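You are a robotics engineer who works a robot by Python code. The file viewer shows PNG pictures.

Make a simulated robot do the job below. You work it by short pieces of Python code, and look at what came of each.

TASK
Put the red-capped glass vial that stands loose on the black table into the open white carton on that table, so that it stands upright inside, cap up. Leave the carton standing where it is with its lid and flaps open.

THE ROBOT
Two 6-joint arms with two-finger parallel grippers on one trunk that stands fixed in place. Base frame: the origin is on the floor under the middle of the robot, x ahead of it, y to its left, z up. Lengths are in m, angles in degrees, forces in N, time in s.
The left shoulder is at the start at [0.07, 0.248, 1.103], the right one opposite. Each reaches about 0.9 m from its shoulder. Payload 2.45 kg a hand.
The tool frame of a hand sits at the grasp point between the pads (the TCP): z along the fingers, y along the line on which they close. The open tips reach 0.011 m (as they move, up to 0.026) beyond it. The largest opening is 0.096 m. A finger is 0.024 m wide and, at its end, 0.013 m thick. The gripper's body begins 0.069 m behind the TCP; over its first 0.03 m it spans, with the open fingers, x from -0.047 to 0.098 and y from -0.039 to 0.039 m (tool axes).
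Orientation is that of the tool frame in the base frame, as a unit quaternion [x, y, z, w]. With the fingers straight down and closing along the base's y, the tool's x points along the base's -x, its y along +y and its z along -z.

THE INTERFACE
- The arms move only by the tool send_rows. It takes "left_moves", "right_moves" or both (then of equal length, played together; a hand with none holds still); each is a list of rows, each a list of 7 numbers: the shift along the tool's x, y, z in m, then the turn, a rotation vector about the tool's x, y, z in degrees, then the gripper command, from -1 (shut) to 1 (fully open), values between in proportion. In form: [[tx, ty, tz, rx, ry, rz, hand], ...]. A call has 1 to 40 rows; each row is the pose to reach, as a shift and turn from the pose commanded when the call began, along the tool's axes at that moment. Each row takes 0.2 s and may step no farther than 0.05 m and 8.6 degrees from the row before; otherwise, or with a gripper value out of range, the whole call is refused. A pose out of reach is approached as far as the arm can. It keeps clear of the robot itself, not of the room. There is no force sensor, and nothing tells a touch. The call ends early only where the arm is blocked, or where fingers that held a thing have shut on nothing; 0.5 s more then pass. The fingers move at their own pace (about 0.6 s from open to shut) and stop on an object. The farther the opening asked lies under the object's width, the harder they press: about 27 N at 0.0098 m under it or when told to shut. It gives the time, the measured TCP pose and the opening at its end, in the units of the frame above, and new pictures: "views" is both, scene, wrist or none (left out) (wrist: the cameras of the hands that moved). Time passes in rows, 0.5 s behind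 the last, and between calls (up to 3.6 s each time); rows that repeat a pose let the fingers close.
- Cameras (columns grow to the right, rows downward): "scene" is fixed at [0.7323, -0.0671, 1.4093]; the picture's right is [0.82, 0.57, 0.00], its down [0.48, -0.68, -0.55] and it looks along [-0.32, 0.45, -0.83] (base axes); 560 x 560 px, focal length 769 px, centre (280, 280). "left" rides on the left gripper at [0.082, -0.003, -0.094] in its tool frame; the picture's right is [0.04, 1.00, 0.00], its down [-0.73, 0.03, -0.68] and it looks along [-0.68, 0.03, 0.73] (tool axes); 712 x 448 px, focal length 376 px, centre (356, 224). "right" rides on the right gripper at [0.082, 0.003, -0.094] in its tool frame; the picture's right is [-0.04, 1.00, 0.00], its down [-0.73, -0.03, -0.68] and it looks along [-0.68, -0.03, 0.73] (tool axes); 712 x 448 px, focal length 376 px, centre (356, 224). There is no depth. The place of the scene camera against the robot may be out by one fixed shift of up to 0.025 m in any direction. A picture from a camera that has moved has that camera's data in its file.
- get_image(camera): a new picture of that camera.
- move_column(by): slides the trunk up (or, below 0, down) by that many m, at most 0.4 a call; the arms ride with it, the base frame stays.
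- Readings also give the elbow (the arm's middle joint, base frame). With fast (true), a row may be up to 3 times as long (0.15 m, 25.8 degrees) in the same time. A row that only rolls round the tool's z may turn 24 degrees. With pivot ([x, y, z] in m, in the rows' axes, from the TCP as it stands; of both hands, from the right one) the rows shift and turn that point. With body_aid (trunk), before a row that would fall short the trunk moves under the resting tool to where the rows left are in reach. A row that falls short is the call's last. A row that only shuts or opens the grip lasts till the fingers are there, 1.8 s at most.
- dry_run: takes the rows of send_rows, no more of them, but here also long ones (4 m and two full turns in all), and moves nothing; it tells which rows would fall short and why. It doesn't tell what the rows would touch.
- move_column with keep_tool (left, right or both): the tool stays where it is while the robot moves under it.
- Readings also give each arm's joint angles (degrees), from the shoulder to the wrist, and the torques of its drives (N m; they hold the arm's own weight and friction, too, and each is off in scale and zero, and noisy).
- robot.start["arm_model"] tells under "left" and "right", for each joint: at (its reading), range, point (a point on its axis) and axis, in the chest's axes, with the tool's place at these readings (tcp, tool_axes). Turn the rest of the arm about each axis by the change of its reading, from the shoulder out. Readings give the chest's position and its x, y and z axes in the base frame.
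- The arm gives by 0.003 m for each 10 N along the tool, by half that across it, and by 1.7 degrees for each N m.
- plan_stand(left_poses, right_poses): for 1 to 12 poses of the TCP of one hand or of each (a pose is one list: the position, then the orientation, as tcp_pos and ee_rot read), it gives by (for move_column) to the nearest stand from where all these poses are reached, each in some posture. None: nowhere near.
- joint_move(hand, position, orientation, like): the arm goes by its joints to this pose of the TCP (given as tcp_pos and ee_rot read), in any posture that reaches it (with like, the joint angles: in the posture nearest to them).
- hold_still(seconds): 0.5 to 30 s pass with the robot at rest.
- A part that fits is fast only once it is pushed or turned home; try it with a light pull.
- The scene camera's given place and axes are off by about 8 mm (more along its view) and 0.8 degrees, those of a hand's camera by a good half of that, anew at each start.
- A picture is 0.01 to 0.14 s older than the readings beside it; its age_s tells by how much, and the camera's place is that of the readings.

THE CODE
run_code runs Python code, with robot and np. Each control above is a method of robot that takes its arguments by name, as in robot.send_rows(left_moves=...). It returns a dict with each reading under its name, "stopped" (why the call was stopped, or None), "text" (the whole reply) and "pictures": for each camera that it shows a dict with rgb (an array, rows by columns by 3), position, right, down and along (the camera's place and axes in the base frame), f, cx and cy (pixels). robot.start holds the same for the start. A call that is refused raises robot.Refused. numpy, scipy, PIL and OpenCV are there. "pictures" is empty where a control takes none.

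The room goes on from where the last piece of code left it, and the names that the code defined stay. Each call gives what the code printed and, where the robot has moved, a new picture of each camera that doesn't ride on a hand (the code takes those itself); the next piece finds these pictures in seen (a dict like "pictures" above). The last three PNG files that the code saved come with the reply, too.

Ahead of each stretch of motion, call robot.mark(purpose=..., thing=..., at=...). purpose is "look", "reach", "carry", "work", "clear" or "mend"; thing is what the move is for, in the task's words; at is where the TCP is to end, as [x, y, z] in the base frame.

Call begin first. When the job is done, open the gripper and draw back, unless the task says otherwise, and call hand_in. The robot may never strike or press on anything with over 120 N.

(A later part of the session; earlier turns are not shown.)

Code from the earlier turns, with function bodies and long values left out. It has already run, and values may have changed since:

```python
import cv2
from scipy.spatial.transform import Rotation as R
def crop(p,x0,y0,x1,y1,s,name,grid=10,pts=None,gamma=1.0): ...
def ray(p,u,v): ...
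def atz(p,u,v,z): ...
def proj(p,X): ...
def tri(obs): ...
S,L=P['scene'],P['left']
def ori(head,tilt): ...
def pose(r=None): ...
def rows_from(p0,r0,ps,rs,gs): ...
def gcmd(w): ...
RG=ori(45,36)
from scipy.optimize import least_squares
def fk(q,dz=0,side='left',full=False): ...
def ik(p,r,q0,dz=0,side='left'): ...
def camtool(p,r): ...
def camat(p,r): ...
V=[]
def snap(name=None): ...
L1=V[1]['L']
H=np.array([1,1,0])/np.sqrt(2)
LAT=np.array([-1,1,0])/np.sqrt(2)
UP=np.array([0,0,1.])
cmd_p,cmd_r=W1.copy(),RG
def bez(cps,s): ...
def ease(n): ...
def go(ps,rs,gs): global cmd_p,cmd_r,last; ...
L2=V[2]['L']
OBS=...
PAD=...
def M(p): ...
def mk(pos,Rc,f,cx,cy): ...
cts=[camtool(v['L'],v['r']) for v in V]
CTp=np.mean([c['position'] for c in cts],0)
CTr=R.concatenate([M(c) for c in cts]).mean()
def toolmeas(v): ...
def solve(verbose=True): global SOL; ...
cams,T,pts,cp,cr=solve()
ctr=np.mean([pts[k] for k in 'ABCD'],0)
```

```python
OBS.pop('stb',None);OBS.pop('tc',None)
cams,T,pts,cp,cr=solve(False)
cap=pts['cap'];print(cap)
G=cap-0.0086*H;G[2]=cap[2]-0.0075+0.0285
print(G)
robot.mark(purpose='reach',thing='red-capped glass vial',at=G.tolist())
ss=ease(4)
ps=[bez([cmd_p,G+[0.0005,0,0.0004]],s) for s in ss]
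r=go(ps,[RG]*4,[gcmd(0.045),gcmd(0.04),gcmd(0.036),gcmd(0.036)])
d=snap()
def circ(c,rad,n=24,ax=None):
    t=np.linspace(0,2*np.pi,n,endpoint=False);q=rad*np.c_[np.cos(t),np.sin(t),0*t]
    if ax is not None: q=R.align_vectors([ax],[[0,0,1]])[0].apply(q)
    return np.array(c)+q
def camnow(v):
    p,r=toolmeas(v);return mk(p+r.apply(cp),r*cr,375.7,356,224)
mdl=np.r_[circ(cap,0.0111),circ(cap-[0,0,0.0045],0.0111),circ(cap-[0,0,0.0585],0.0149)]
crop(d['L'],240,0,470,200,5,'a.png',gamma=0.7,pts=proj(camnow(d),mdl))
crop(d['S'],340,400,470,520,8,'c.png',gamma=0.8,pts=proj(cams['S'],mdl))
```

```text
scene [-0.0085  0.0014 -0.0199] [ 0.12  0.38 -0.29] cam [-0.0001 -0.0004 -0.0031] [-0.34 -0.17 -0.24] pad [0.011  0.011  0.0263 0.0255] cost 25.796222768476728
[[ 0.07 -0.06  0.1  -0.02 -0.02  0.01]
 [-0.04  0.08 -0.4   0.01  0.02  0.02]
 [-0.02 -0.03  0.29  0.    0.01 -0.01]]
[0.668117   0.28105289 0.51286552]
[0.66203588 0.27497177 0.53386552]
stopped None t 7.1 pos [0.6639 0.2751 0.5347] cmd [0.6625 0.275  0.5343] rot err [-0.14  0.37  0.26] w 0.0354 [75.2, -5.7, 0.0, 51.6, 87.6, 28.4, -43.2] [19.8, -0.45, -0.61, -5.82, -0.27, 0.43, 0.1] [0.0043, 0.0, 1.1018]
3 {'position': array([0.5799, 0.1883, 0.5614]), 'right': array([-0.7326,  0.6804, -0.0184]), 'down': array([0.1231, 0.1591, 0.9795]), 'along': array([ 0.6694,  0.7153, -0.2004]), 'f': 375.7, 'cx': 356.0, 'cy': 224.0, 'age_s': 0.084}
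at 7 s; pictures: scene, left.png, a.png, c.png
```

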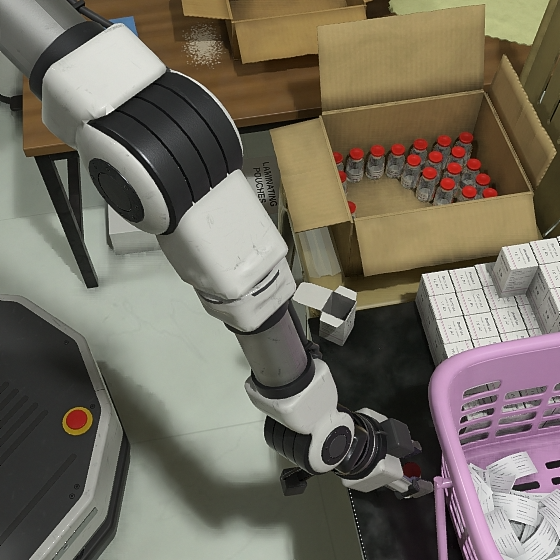

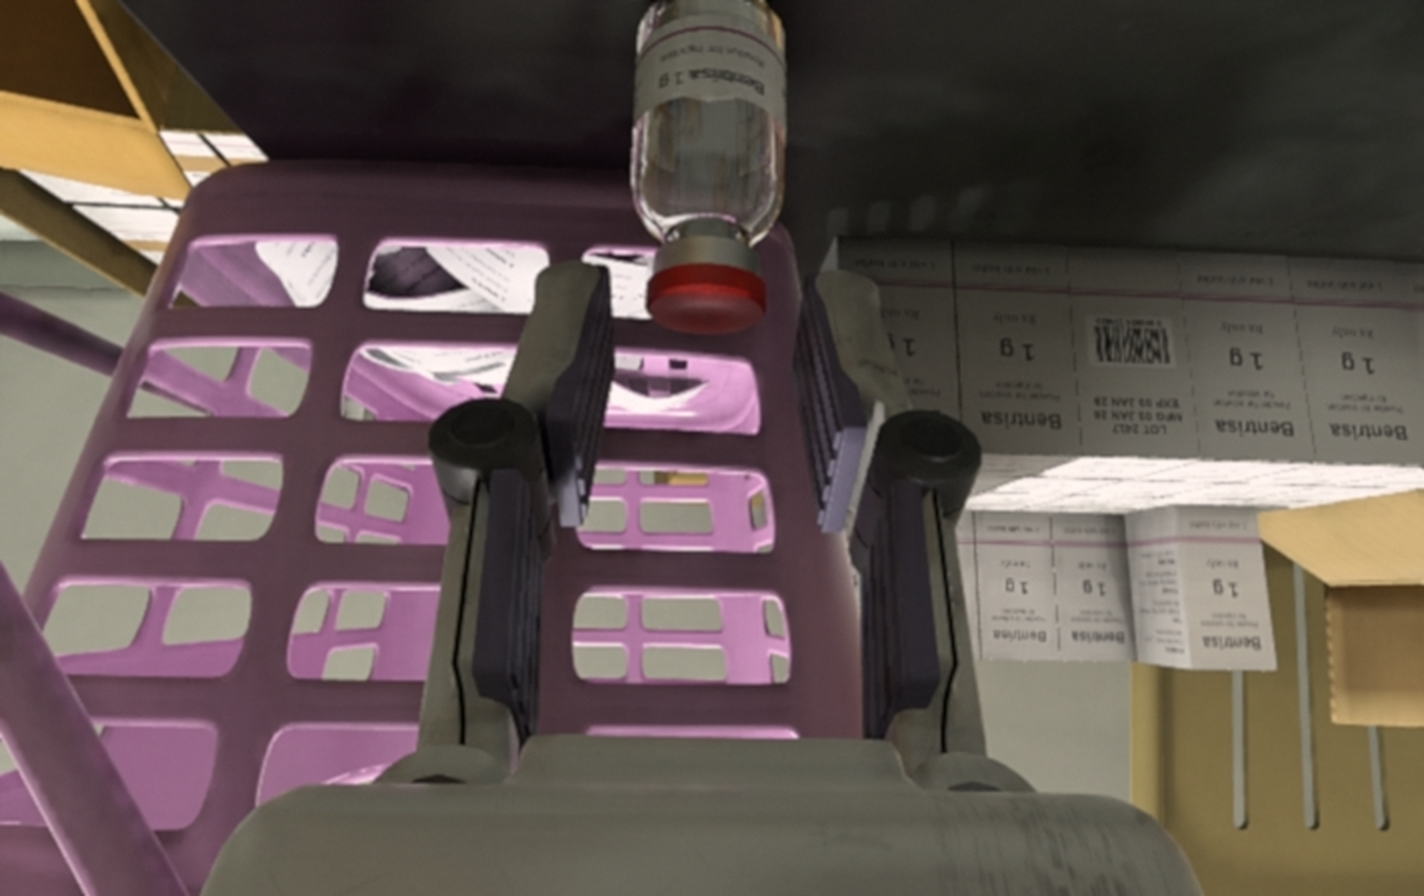

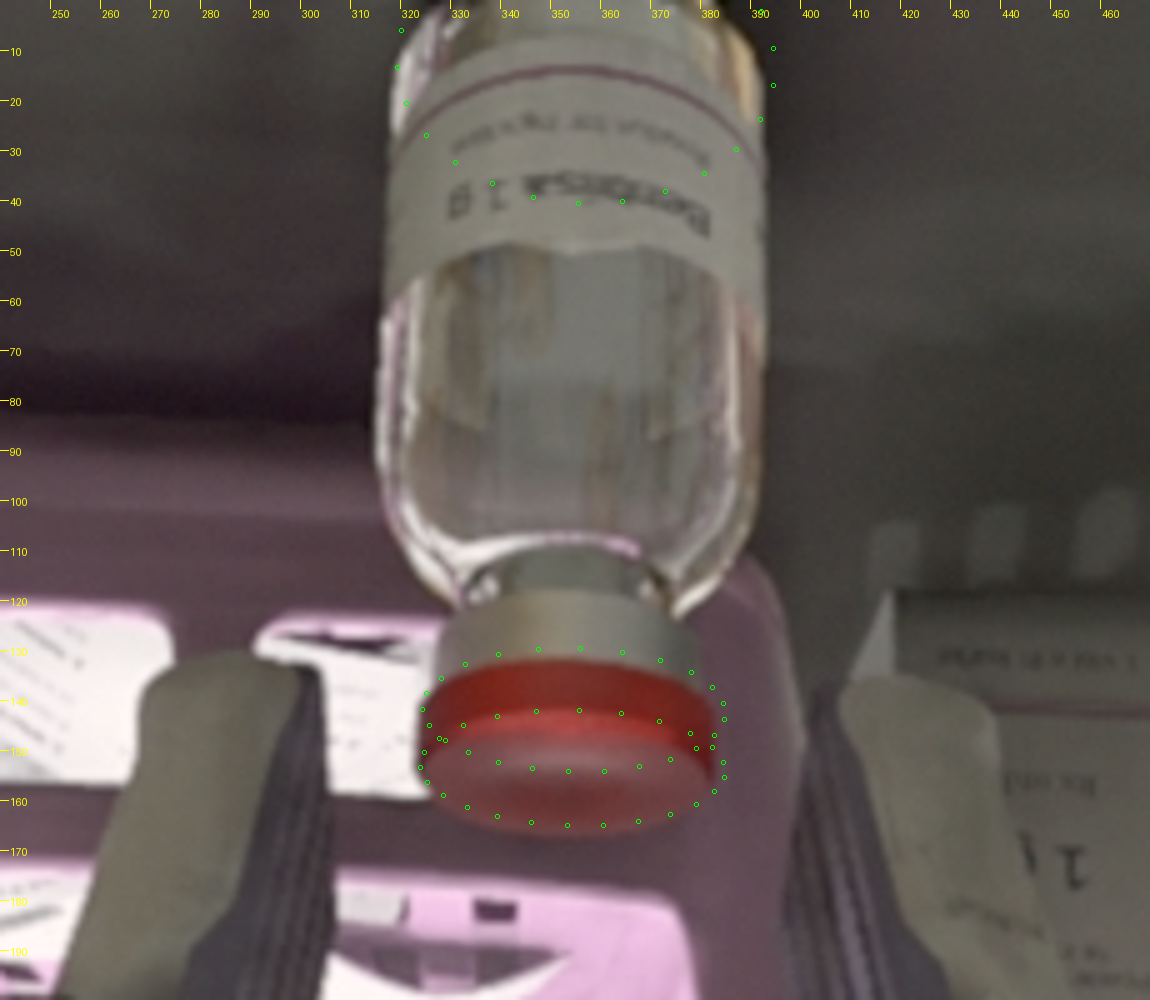

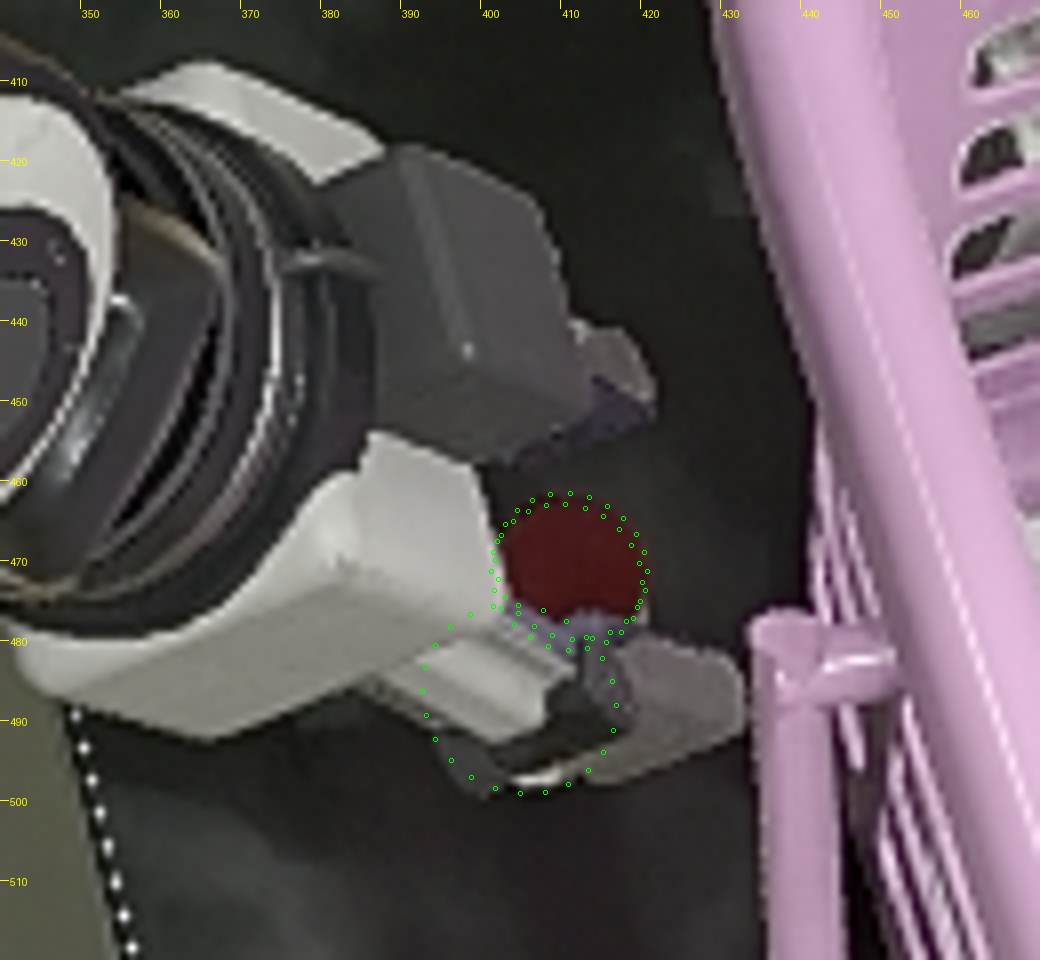

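```python
p=cmd_p+[0,0,-0.0006]
GH=gcmd(0.013)
r=go([p,p,p],[RG]*3,[gcmd(0.027),gcmd(0.019),GH])
d=snap()
crop(d['L'],240,0,470,200,5,'a.png',gamma=0.7,pts=proj(camnow(d),mdl))
```

```text
stopped None t 8.1 pos [0.6644 0.2749 0.5349] cmd [0.6625 0.275  0.5337] rot err [0.26 0.14 0.13] w 0.0225 [75.0, -5.8, 0.0, 51.3, 87.5, 28.8, -43.1] [19.04, -0.93, -0.44, -6.13, -0.22, 0.31, 0.11] [0.0041, 0.0, 1.1018]
4 {'position': array([0.5805, 0.1869, 0.562 ]), 'right': array([-0.7312,  0.6819, -0.0193]), 'down': array([0.1176, 0.1539, 0.9811]), 'along': array([ 0.672 ,  0.7151, -0.1927]), 'f': 375.7, 'cx': 356.0, 'cy': 224.0, 'age_s': 0.097}
at 8 s; pictures: scene, left.png, a.png
```

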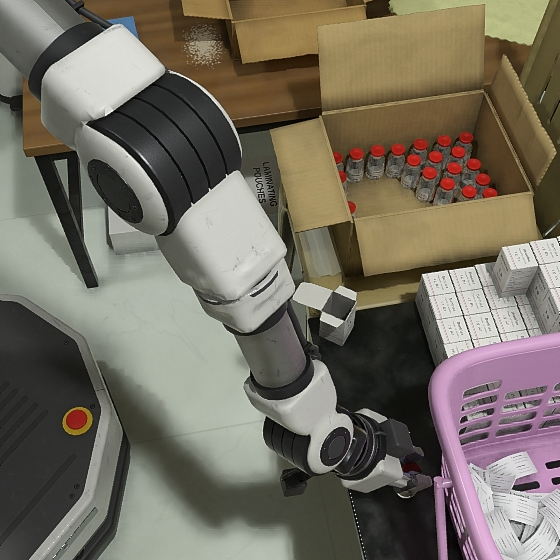

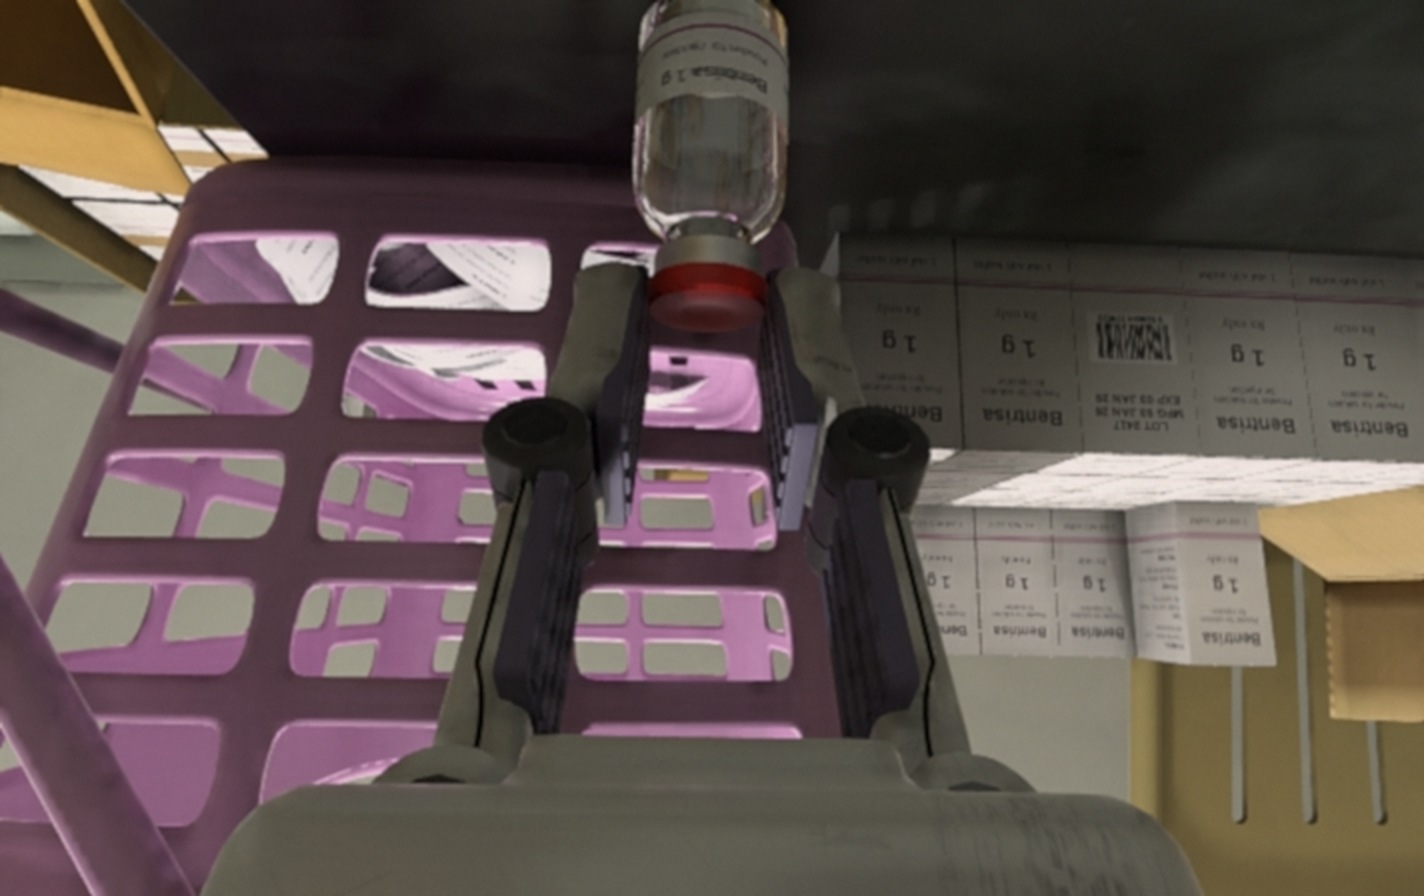

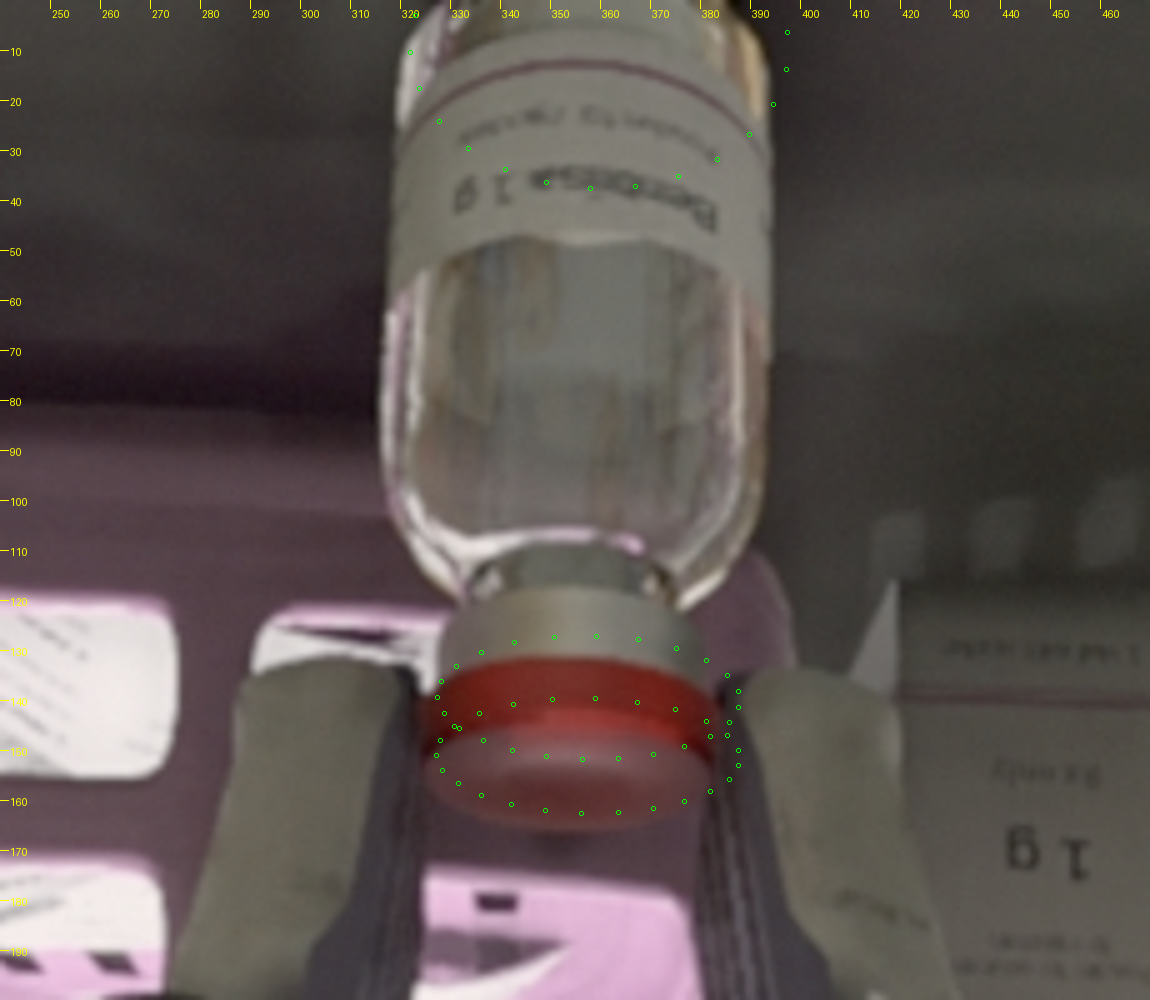

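```python
ctr=np.mean([pts[k] for k in 'ABCD'],0);print(ctr)
off=cap-np.array([0.6632,0.2756,0.5340])   # cap top minus TCP
VH=0.0595
tgt=ctr+[0,0,0.013+VH]-off
print(off,tgt)
fin=ctr+[0,0,0.009]-off
robot.mark(purpose='carry',thing='red-capped glass vial into the open white carton',at=fin.tolist())
g=cmd_p.copy()
cps=[g,g+0.045*UP-0.005*H,g+0.085*UP-0.07*H+0.01*LAT,tgt+0.02*UP-0.06*LAT,tgt]
n=14;ss=ease(n);ps=[bez(cps,s) for s in ss]
print(np.round([[(p-g)@H,(p-g)@LAT,(p-g)[2]] for p in ps],3))
print(robot.dry_run(left_moves=rows_from(cmd_p,cmd_r,ps,[RG]*n,[GH]*n))['text'])
r=go(ps,[RG]*n,[GH]*n)
d=snap()
crop(d['L'],240,0,470,200,5,'a.png',gamma=0.7)
crop(d['S'],280,230,400,360,8,'c.png',gamma=0.8)
```

```text
[0.47903794 0.42157991 0.5216305 ]
[ 0.004917    0.00545289 -0.02113448] [0.47412094 0.41612701 0.61526497]
[[-0.001  0.     0.006]
 [-0.004  0.001  0.014]
 [-0.009  0.003  0.026]
 [-0.016  0.008  0.038]
 [-0.024  0.019  0.051]
 [-0.032  0.037  0.063]
 [-0.038  0.062  0.074]
 [-0.041  0.092  0.082]
 [-0.041  0.126  0.087]
 [-0.039  0.159  0.089]
 [-0.037  0.187  0.089]
 [-0.035  0.21   0.087]
 [-0.034  0.225  0.084]
 [-0.033  0.233  0.082]]
every row is in reach
stopped None t 12.1 pos [0.4752 0.4156 0.6167] cmd [0.4741 0.4161 0.6153] rot err [ 0.1  -0.04  0.05] w 0.0225 [93.4, 15.2, 0.0, 108.3, 23.5, 50.2, 8.8] [16.61, -0.32, -0.5, 0.12, -0.09, 0.71, 0.21] [0.004, 0.0007, 1.1018]
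5 {'position': array([0.3905, 0.3278, 0.6436]), 'right': array([-0.7303,  0.6828, -0.0215]), 'down': array([0.1167, 0.1557, 0.9809]), 'along': array([ 0.6731,  0.7138, -0.1934]), 'f': 375.7, 'cx': 356.0, 'cy': 224.0, 'age_s': 0.1}
at 12 s; pictures: scene, left.png, a.png, c.png
```

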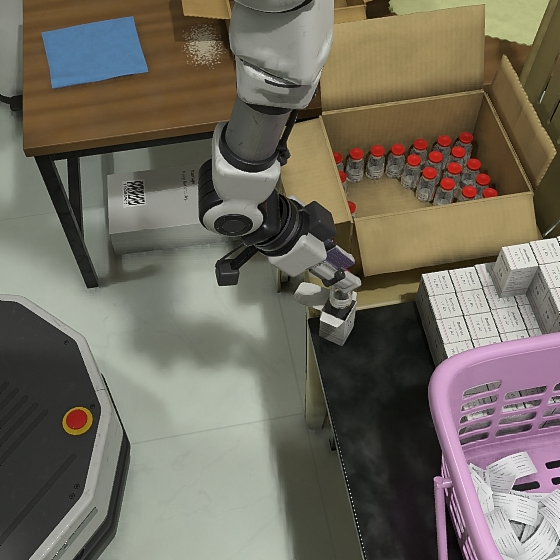

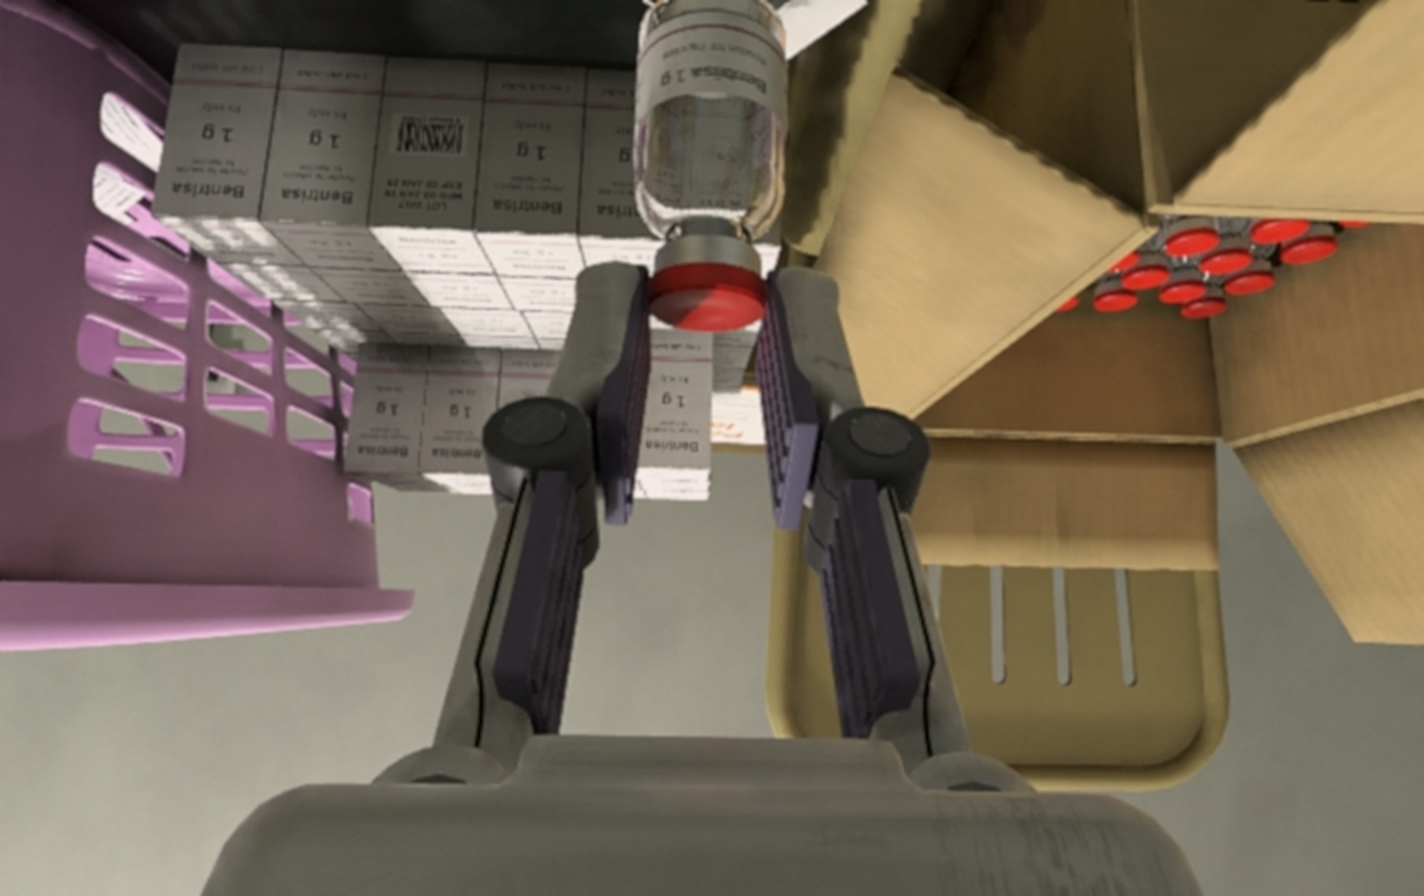

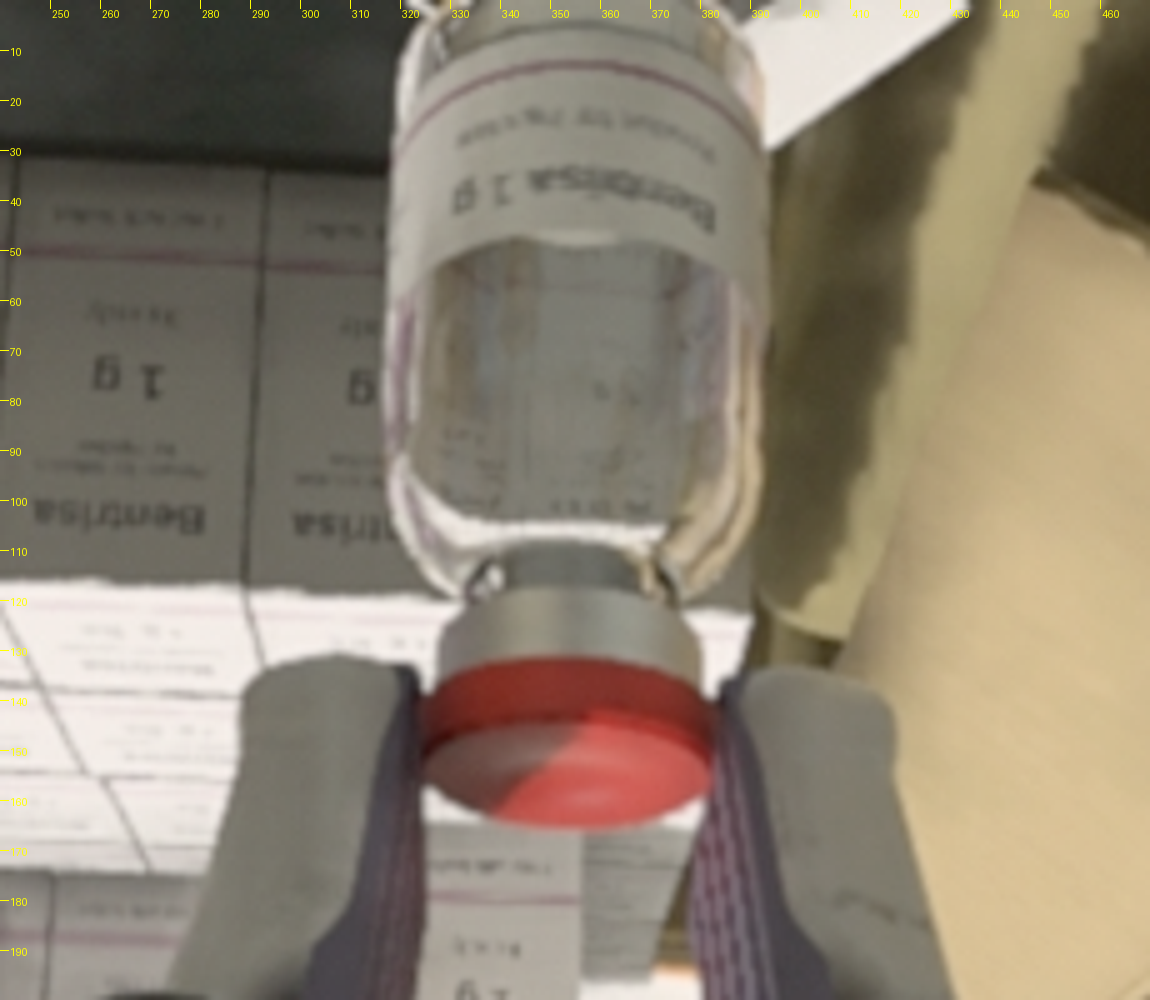

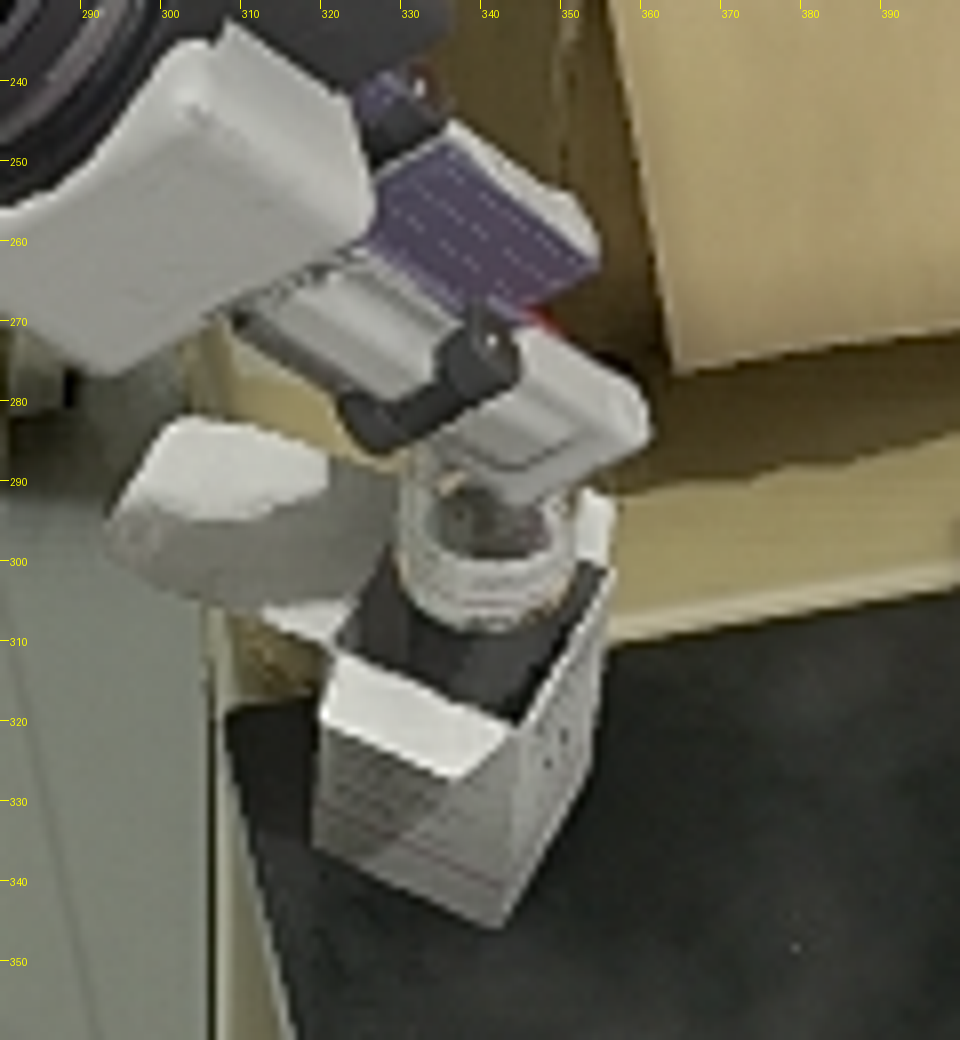

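```python
def gray(p): return cv2.cvtColor(p['rgb'],cv2.COLOR_RGB2GRAY).astype(np.float32)
def patch(img,cam,X,e1,e2,half,res):
    a=np.arange(-half,half+1)*res
    Q=X+a[None,:,None]*e1+a[:,None,None]*e2
    uv=proj(cam,Q.reshape(-1,3)).reshape(len(a),len(a),2).astype(np.float32)-0.5
    return cv2.remap(img,uv[...,0],uv[...,1],cv2.INTER_CUBIC)
e1=pts['st0']-pts['st3'];pitch=np.linalg.norm(e1)/3;e1/=np.linalg.norm(e1)
def match(i,X,cam):
    res=0.00025
    a=patch(gray(V[1]['L']),cams[1],X,e1,UP,44,res);b=patch(gray(V[i]['L']),cam,X,e1,UP,64,res)
    m=cv2.matchTemplate(b,a,cv2.TM_CCOEFF_NORMED);_,mx,_,loc=cv2.minMaxLoc(m)
    return proj(cam,X+(loc[0]-20)*res*e1+(loc[1]-20)*res*UP),mx
for k in ['g1','g2','g3']: OBS.pop(k,None)
for j in range(6):
    for h in [0.014,0.032]:
        Xq=pts['st0']-e1*pitch*(j+0.5)-UP*h
        o={1:tuple(proj(cams[1],Xq))}
        for i in [2,3,4,5]:
            uv,mx=match(i,Xq,camnow(V[i]))
            if mx>0.8 and 20<uv[0]<690: o[i]=tuple(uv)
        print(j,h,list(o))
        if len(o)>2: OBS[f'f{j}_{h}']=o
OBS['st0'][5]=(390.3,123.2);OBS['st2'][5]=(289,118);OBS['flapA'][5]=(433.8,1.2)
OBS['cap'][3]=(353.2,155.3)
OBS['up0'][3]=(638.7,334.8);OBS['up0'][4]=(638.2,332.8);OBS['up0'][5]=(355.3,235)
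PAD+= [(5,'S',-1,1,355,263.5),(3,'S',-1,1,421.7,451.5),(3,'L',1,-1,304,134),(3,'L',1,1,403,138),(5,'L',1,-1,323.5,134.5),(5,'L',1,1,384,137)]
cams,T,pts,cp,cr=solve()
```

```text
0 0.014 [1, 2]
0 0.032 [1, 2]
1 0.014 [1, 2, 3, 4]
1 0.032 [1, 2, 3, 4]
2 0.014 [1, 2, 3, 4, 5]
2 0.032 [1, 2, 3, 4, 5]
3 0.014 [1, 5]
3 0.032 [1]
4 0.014 [1, 3, 4]
4 0.032 [1, 2, 3, 4]
5 0.014 [1]
5 0.032 [1, 4, 5]
A [0.4606 0.4373 0.5219] [[0.0, -0.2], [-0.0, -0.0], [-0.1, -0.1]]
B [0.4641 0.4025 0.5216] [[0.0, -0.0], [0.1, -0.4], [-0.1, 0.1]]
C [0.4983 0.406  0.5218] [[0.4, 0.1], [-0.3, 0.1], [0.2, -0.1]]
D [0.4945 0.4406 0.522 ] [[-0.1, -0.1], [0.1, -0.1], [-0.1, 0.0]]
flapA [0.4624 0.4509 0.5209] [[0.3, -0.3], [-0.3, 0.3], [-0.2, -0.3], [0.3, 0.0]]
flapD [0.4878 0.4537 0.5211] [[-0.1, -0.6], [0.0, 0.1], [-0.2, -0.1]]
flapB [0.4694 0.3895 0.5207] [[-0.3, -0.1], [0.1, 0.1], [-0.1, -0.0]]
flapC [0.4949 0.3923 0.5209] [[0.1, 0.1], [-0.0, -0.1], [0.0, 0.0]]
st0 [0.5459 0.5286 0.522 ] [[0.2, 0.3], [0.5, 0.2], [-0.3, 0.2], [0.4, -0.0], [-0.1, -0.3]]
st1 [0.5708 0.502  0.5217] [[0.1, 0.3], [-0.1, 0.1], [0.2, 0.0]]
st2 [0.5962 0.4756 0.5218] [[0.3, 0.2], [0.1, 0.1], [-0.1, 0.3], [0.3, -0.1], [-0.1, -0.2]]
st3 [0.6214 0.4489 0.5217] [[0.4, 0.2], [0.1, -0.1], [-0.2, 0.2], [0.3, -0.1]]
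up0 [0.6239 0.5772 0.5904] [[-0.1, -0.2], [-0.0, 0.1], [0.3, -0.0], [-0.2, 0.0], [-0.1, 0.2], [0.1, -0.1], [-0.2, -0.2]]
up1 [0.6493 0.5513 0.5902] [[0.1, 0.0], [-0.6, 0.4], [0.8, 0.0], [-0.0, -0.3]]
up1b [0.6492 0.5524 0.5231] [[-0.6, -0.2], [0.1, -0.1], [0.2, 0.1], [-0.5, -0.0]]
up2 [0.6996 0.6575 0.5913] [[0.2, -0.4], [-0.4, 0.3]]
g4 [0.6895 0.5624 0.5574] [[-0.0, 0.1], [0.0, -0.1]]
cap [0.6685 0.2808 0.5132] [[-0.2, -0.2], [0.1, -0.0], [-0.2, 0.3], [-0.0, -0.2]]
f1_0.014 [0.5835 0.4885 0.5079] [[0.0, -0.0], [-0.1, -0.1], [-0.0, 0.1], [0.1, -0.1]]
f1_0.032 [0.5835 0.4886 0.4898] [[0.0, -0.1], [-0.1, 0.1], [-0.1, 0.0], [0.1, -0.1]]
f2_0.014 [0.6087 0.462  0.5077] [[-0.0, -0.2], [-0.1, 0.1], [0.0, -0.0], [0.1, 0.0], [0.0, 0.1]]
f2_0.032 [0.6088 0.4621 0.4898] [[-0.0, -0.0], [-0.2, 0.2], [0.2, -0.2], [-0.0, -0.0], [0.1, -0.0]]
f4_0.014 [0.6594 0.4092 0.5072] [[0.1, -0.3], [0.1, 0.2], [-0.1, 0.0]]
f4_0.032 [0.6592 0.4091 0.4894] [[0.0, -0.2], [-0.1, 0.0], [-0.1, 0.1], [0.1, 0.0]]
f5_0.032 [0.6846 0.3825 0.4893] [[-0.1, -0.2], [0.1, -0.0], [0.1, 0.2]]
pad 1 L 1 -1 [0.2 2.3]
pad 1 L -1 -1 [-0.1 -0.9]
pad 1 L 1 1 [-0.6  0.3]
pad 1 L -1 1 [-0.3 -0.5]
pad 2 L 1 -1 [ 1.5 -1.8]
pad 2 L -1 -1 [1.5 2.5]
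pad 2 L 1 1 [-0.1 -1.9]
pad 2 L -1 1 [-1.3  3. ]
pad 0 S -1 1 [-0.3  0.2]
pad 0 S 1 1 [0.6 0.2]
pad 1 S -1 1 [-0.6  0.6]
pad 2 S -1 1 [-0.8  0.5]
pad 2 S -1 -1 [ 1.  -0.4]
pad 5 S -1 1 [-0.9 -0.3]
pad 3 S -1 1 [-0.   0.6]
pad 3 L 1 -1 [1.5 0.1]
pad 3 L 1 1 [-1.3 -0.5]
pad 5 L 1 -1 [-0.4  0.2]
pad 5 L 1 1 [ 0.3 -0.1]
scene [-0.0099 -0.0009 -0.0194] [ 0.24  0.28 -0.33] cam [ 0.0003 -0.0005 -0.0032] [-0.38 -0.28 -0.22] pad [0.0111 0.0109 0.0262 0.0263] cost 33.82544790644934
[[ 0.01 -0.06  0.22 -0.01 -0.03  0.  ]
 [ 0.25 -0.03 -0.29  0.01 -0.    0.01]
 [ 0.38 -0.15  0.38 -0.01 -0.01 -0.06]
 [-0.08  0.03  0.12  0.07  0.02 -0.01]
 [-0.64  0.05 -0.13 -0.03  0.    0.1 ]
 [ 0.01  0.16 -0.28 -0.03  0.03 -0.01]]
at 12 s; pictures: none, as the robot has not moved
```

```python
ctr=np.mean([pts[k] for k in 'ABCD'],0);cap=pts['cap']
def tocam(c,X): q=X-c['position'];return np.array([q@c['right'],q@c['down'],q@c['along']])
def fromcam(c,q): return c['position']+q[0]*c['right']+q[1]*c['down']+q[2]*c['along']
qc=tocam(cams[3],cap);qc[:2]+=np.array([0.1,-1.0])*qc[2]/375.7
qb=tocam(cams[3],cap-VH*UP);qb[:2]+=np.array([0.7,-1.0])*qb[2]/375.7
c5,b5=fromcam(cams[5],qc),fromcam(cams[5],qb)
print('cap-ctr',(c5-ctr).round(4),'foot-ctr',(b5-ctr).round(4),'tcp',T[5][0],cmd_p)
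ims=[robot.get_image(camera='scene')['pictures']['scene'] for _ in range(3)]
Sa=dict(ims[0]);Sa['rgb']=np.mean([i['rgb'] for i in ims],0).astype(np.uint8)
mdl=np.r_[circ(b5+0.001*UP,0.0148),circ(b5+0.02*UP,0.0148),[pts[k] for k in 'ABCD']]
crop(Sa,310,265,370,330,16,'c.png',gamma=0.8,pts=proj(cams['S'],mdl))
mdl=np.r_[circ(cap-(VH-0.001)*UP,0.0148),circ(cap-(VH-0.035)*UP,0.0148),circ(cap,0.011)]
crop(L2,310,35,410,195,6,'a.png',gamma=0.7,pts=proj(cams[2],mdl))
crop(S,380,450,440,510,16,'b.png',gamma=0.7,pts=proj(cams['S'],mdl))
```

```text
cap-ctr [ 0.0005 -0.0007  0.0732] foot-ctr [ 0.0007 -0.0005  0.0136] tcp [0.47461212 0.41559391 0.61603819] [0.47412094 0.41612701 0.61526497]
at 12 s; pictures: c.png, a.png, b.png
```

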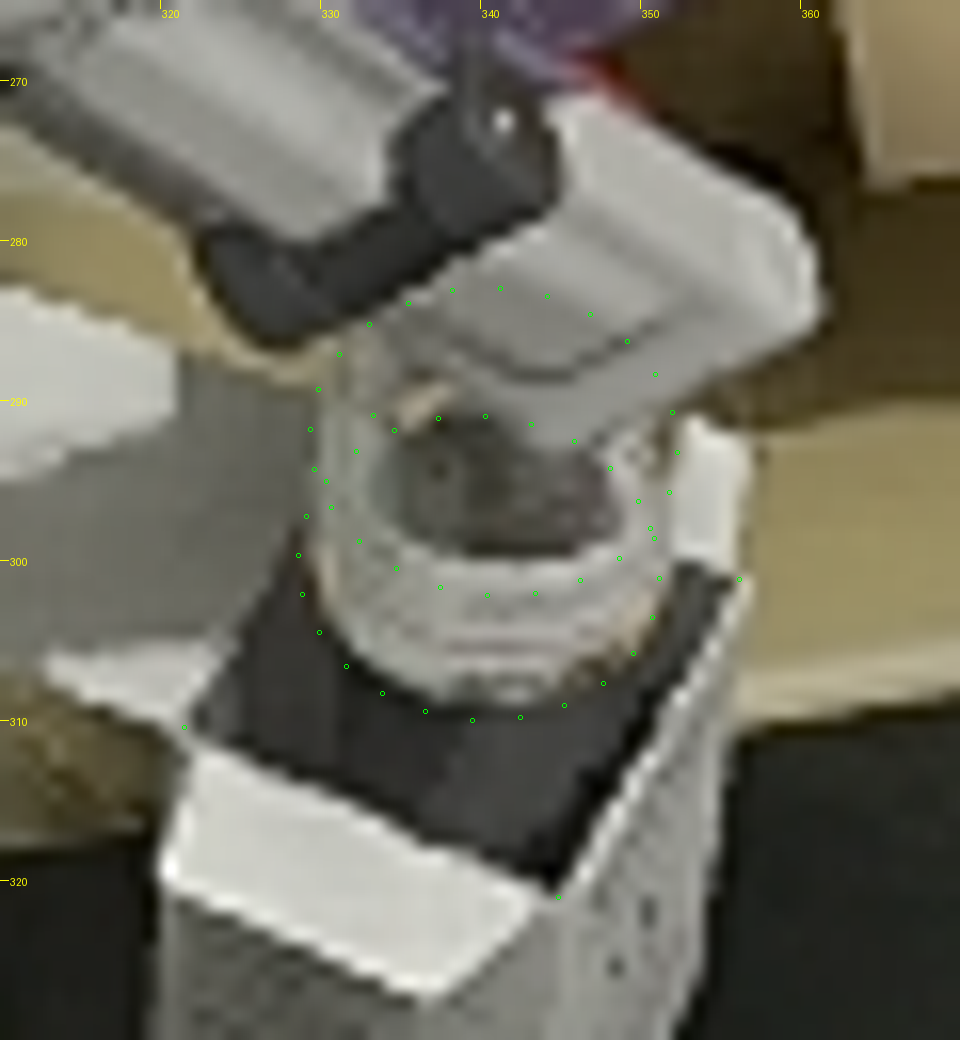

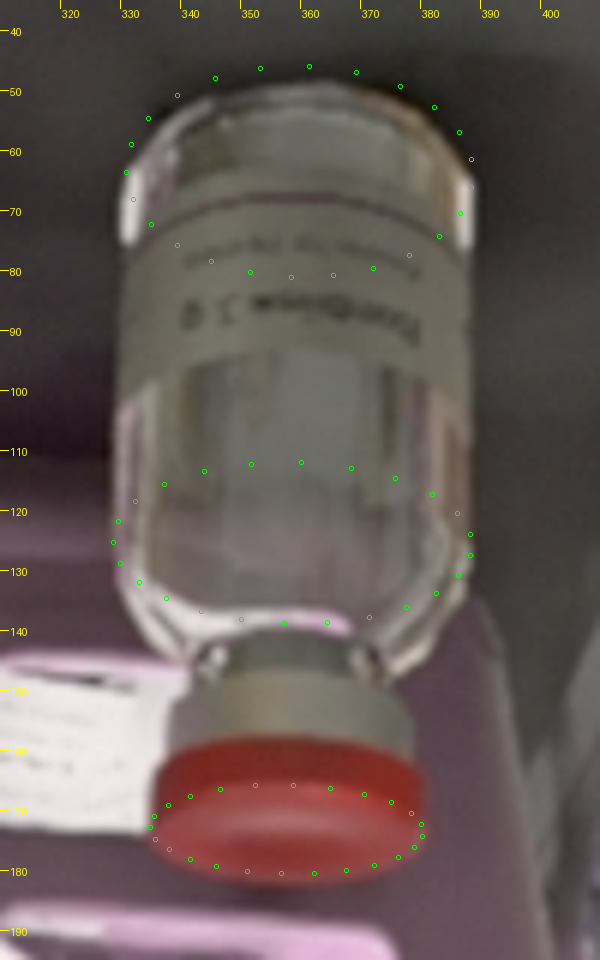

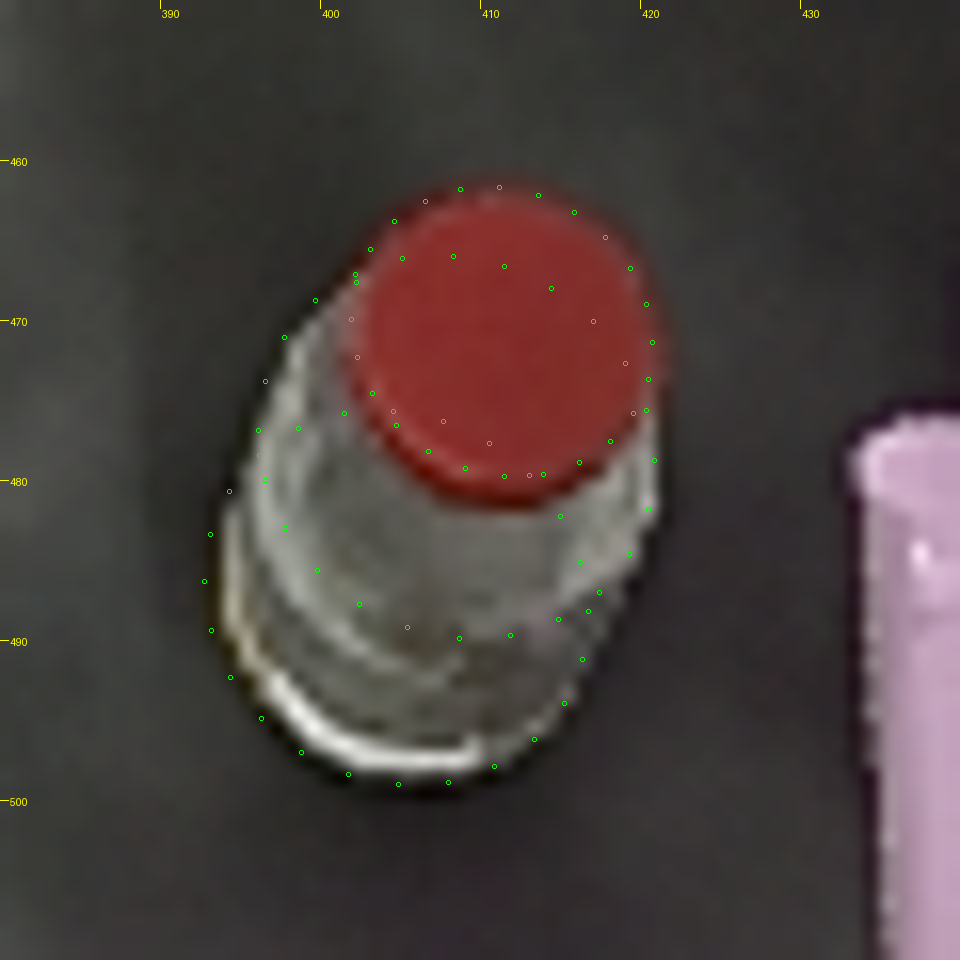

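```python
t1=cmd_p+[-0.0007,0.0004,-0.0145]
ps=[bez([cmd_p,t1],s) for s in ease(3)]
r=go(ps,[RG]*3,[GH]*3)
d=snap()
crop(d['L'],240,0,470,200,5,'a.png',gamma=0.7,pts=proj(camnow(d),[pts[k] for k in pts if k!='cap']))
crop(d['S'],290,265,380,355,10,'c.png',gamma=0.8,pts=proj(cams['S'],np.r_[circ(ctr+0.002*UP,0.0148),[pts[k] for k in 'ABCD']]))
c=camnow(d);print((fromcam(c,qc)-ctr).round(4),(fromcam(c,qb)-ctr).round(4))
```

```text
stopped None t 13.1 pos [0.4742 0.4166 0.6004] cmd [0.4734 0.4165 0.6008] rot err [ 0.17 -0.01  0.18] w 0.0225 [91.1, 14.8, 0.0, 106.2, 23.2, 50.0, 9.7] [16.47, -0.63, -0.78, -0.13, 0.1, 0.55, 0.14] [0.0044, 0.001, 1.1025]
6 {'position': array([0.3902, 0.3288, 0.6285]), 'right': array([-0.7314,  0.6816, -0.0227]), 'down': array([0.1145, 0.1557, 0.9811]), 'along': array([ 0.6723,  0.715 , -0.1919]), 'f': 375.7, 'cx': 356.0, 'cy': 224.0, 'age_s': 0.097}
[-0.0002  0.0002  0.0579] [ 0.0001  0.0006 -0.0017]
at 13 s; pictures: scene, left.png, a.png, c.png
```

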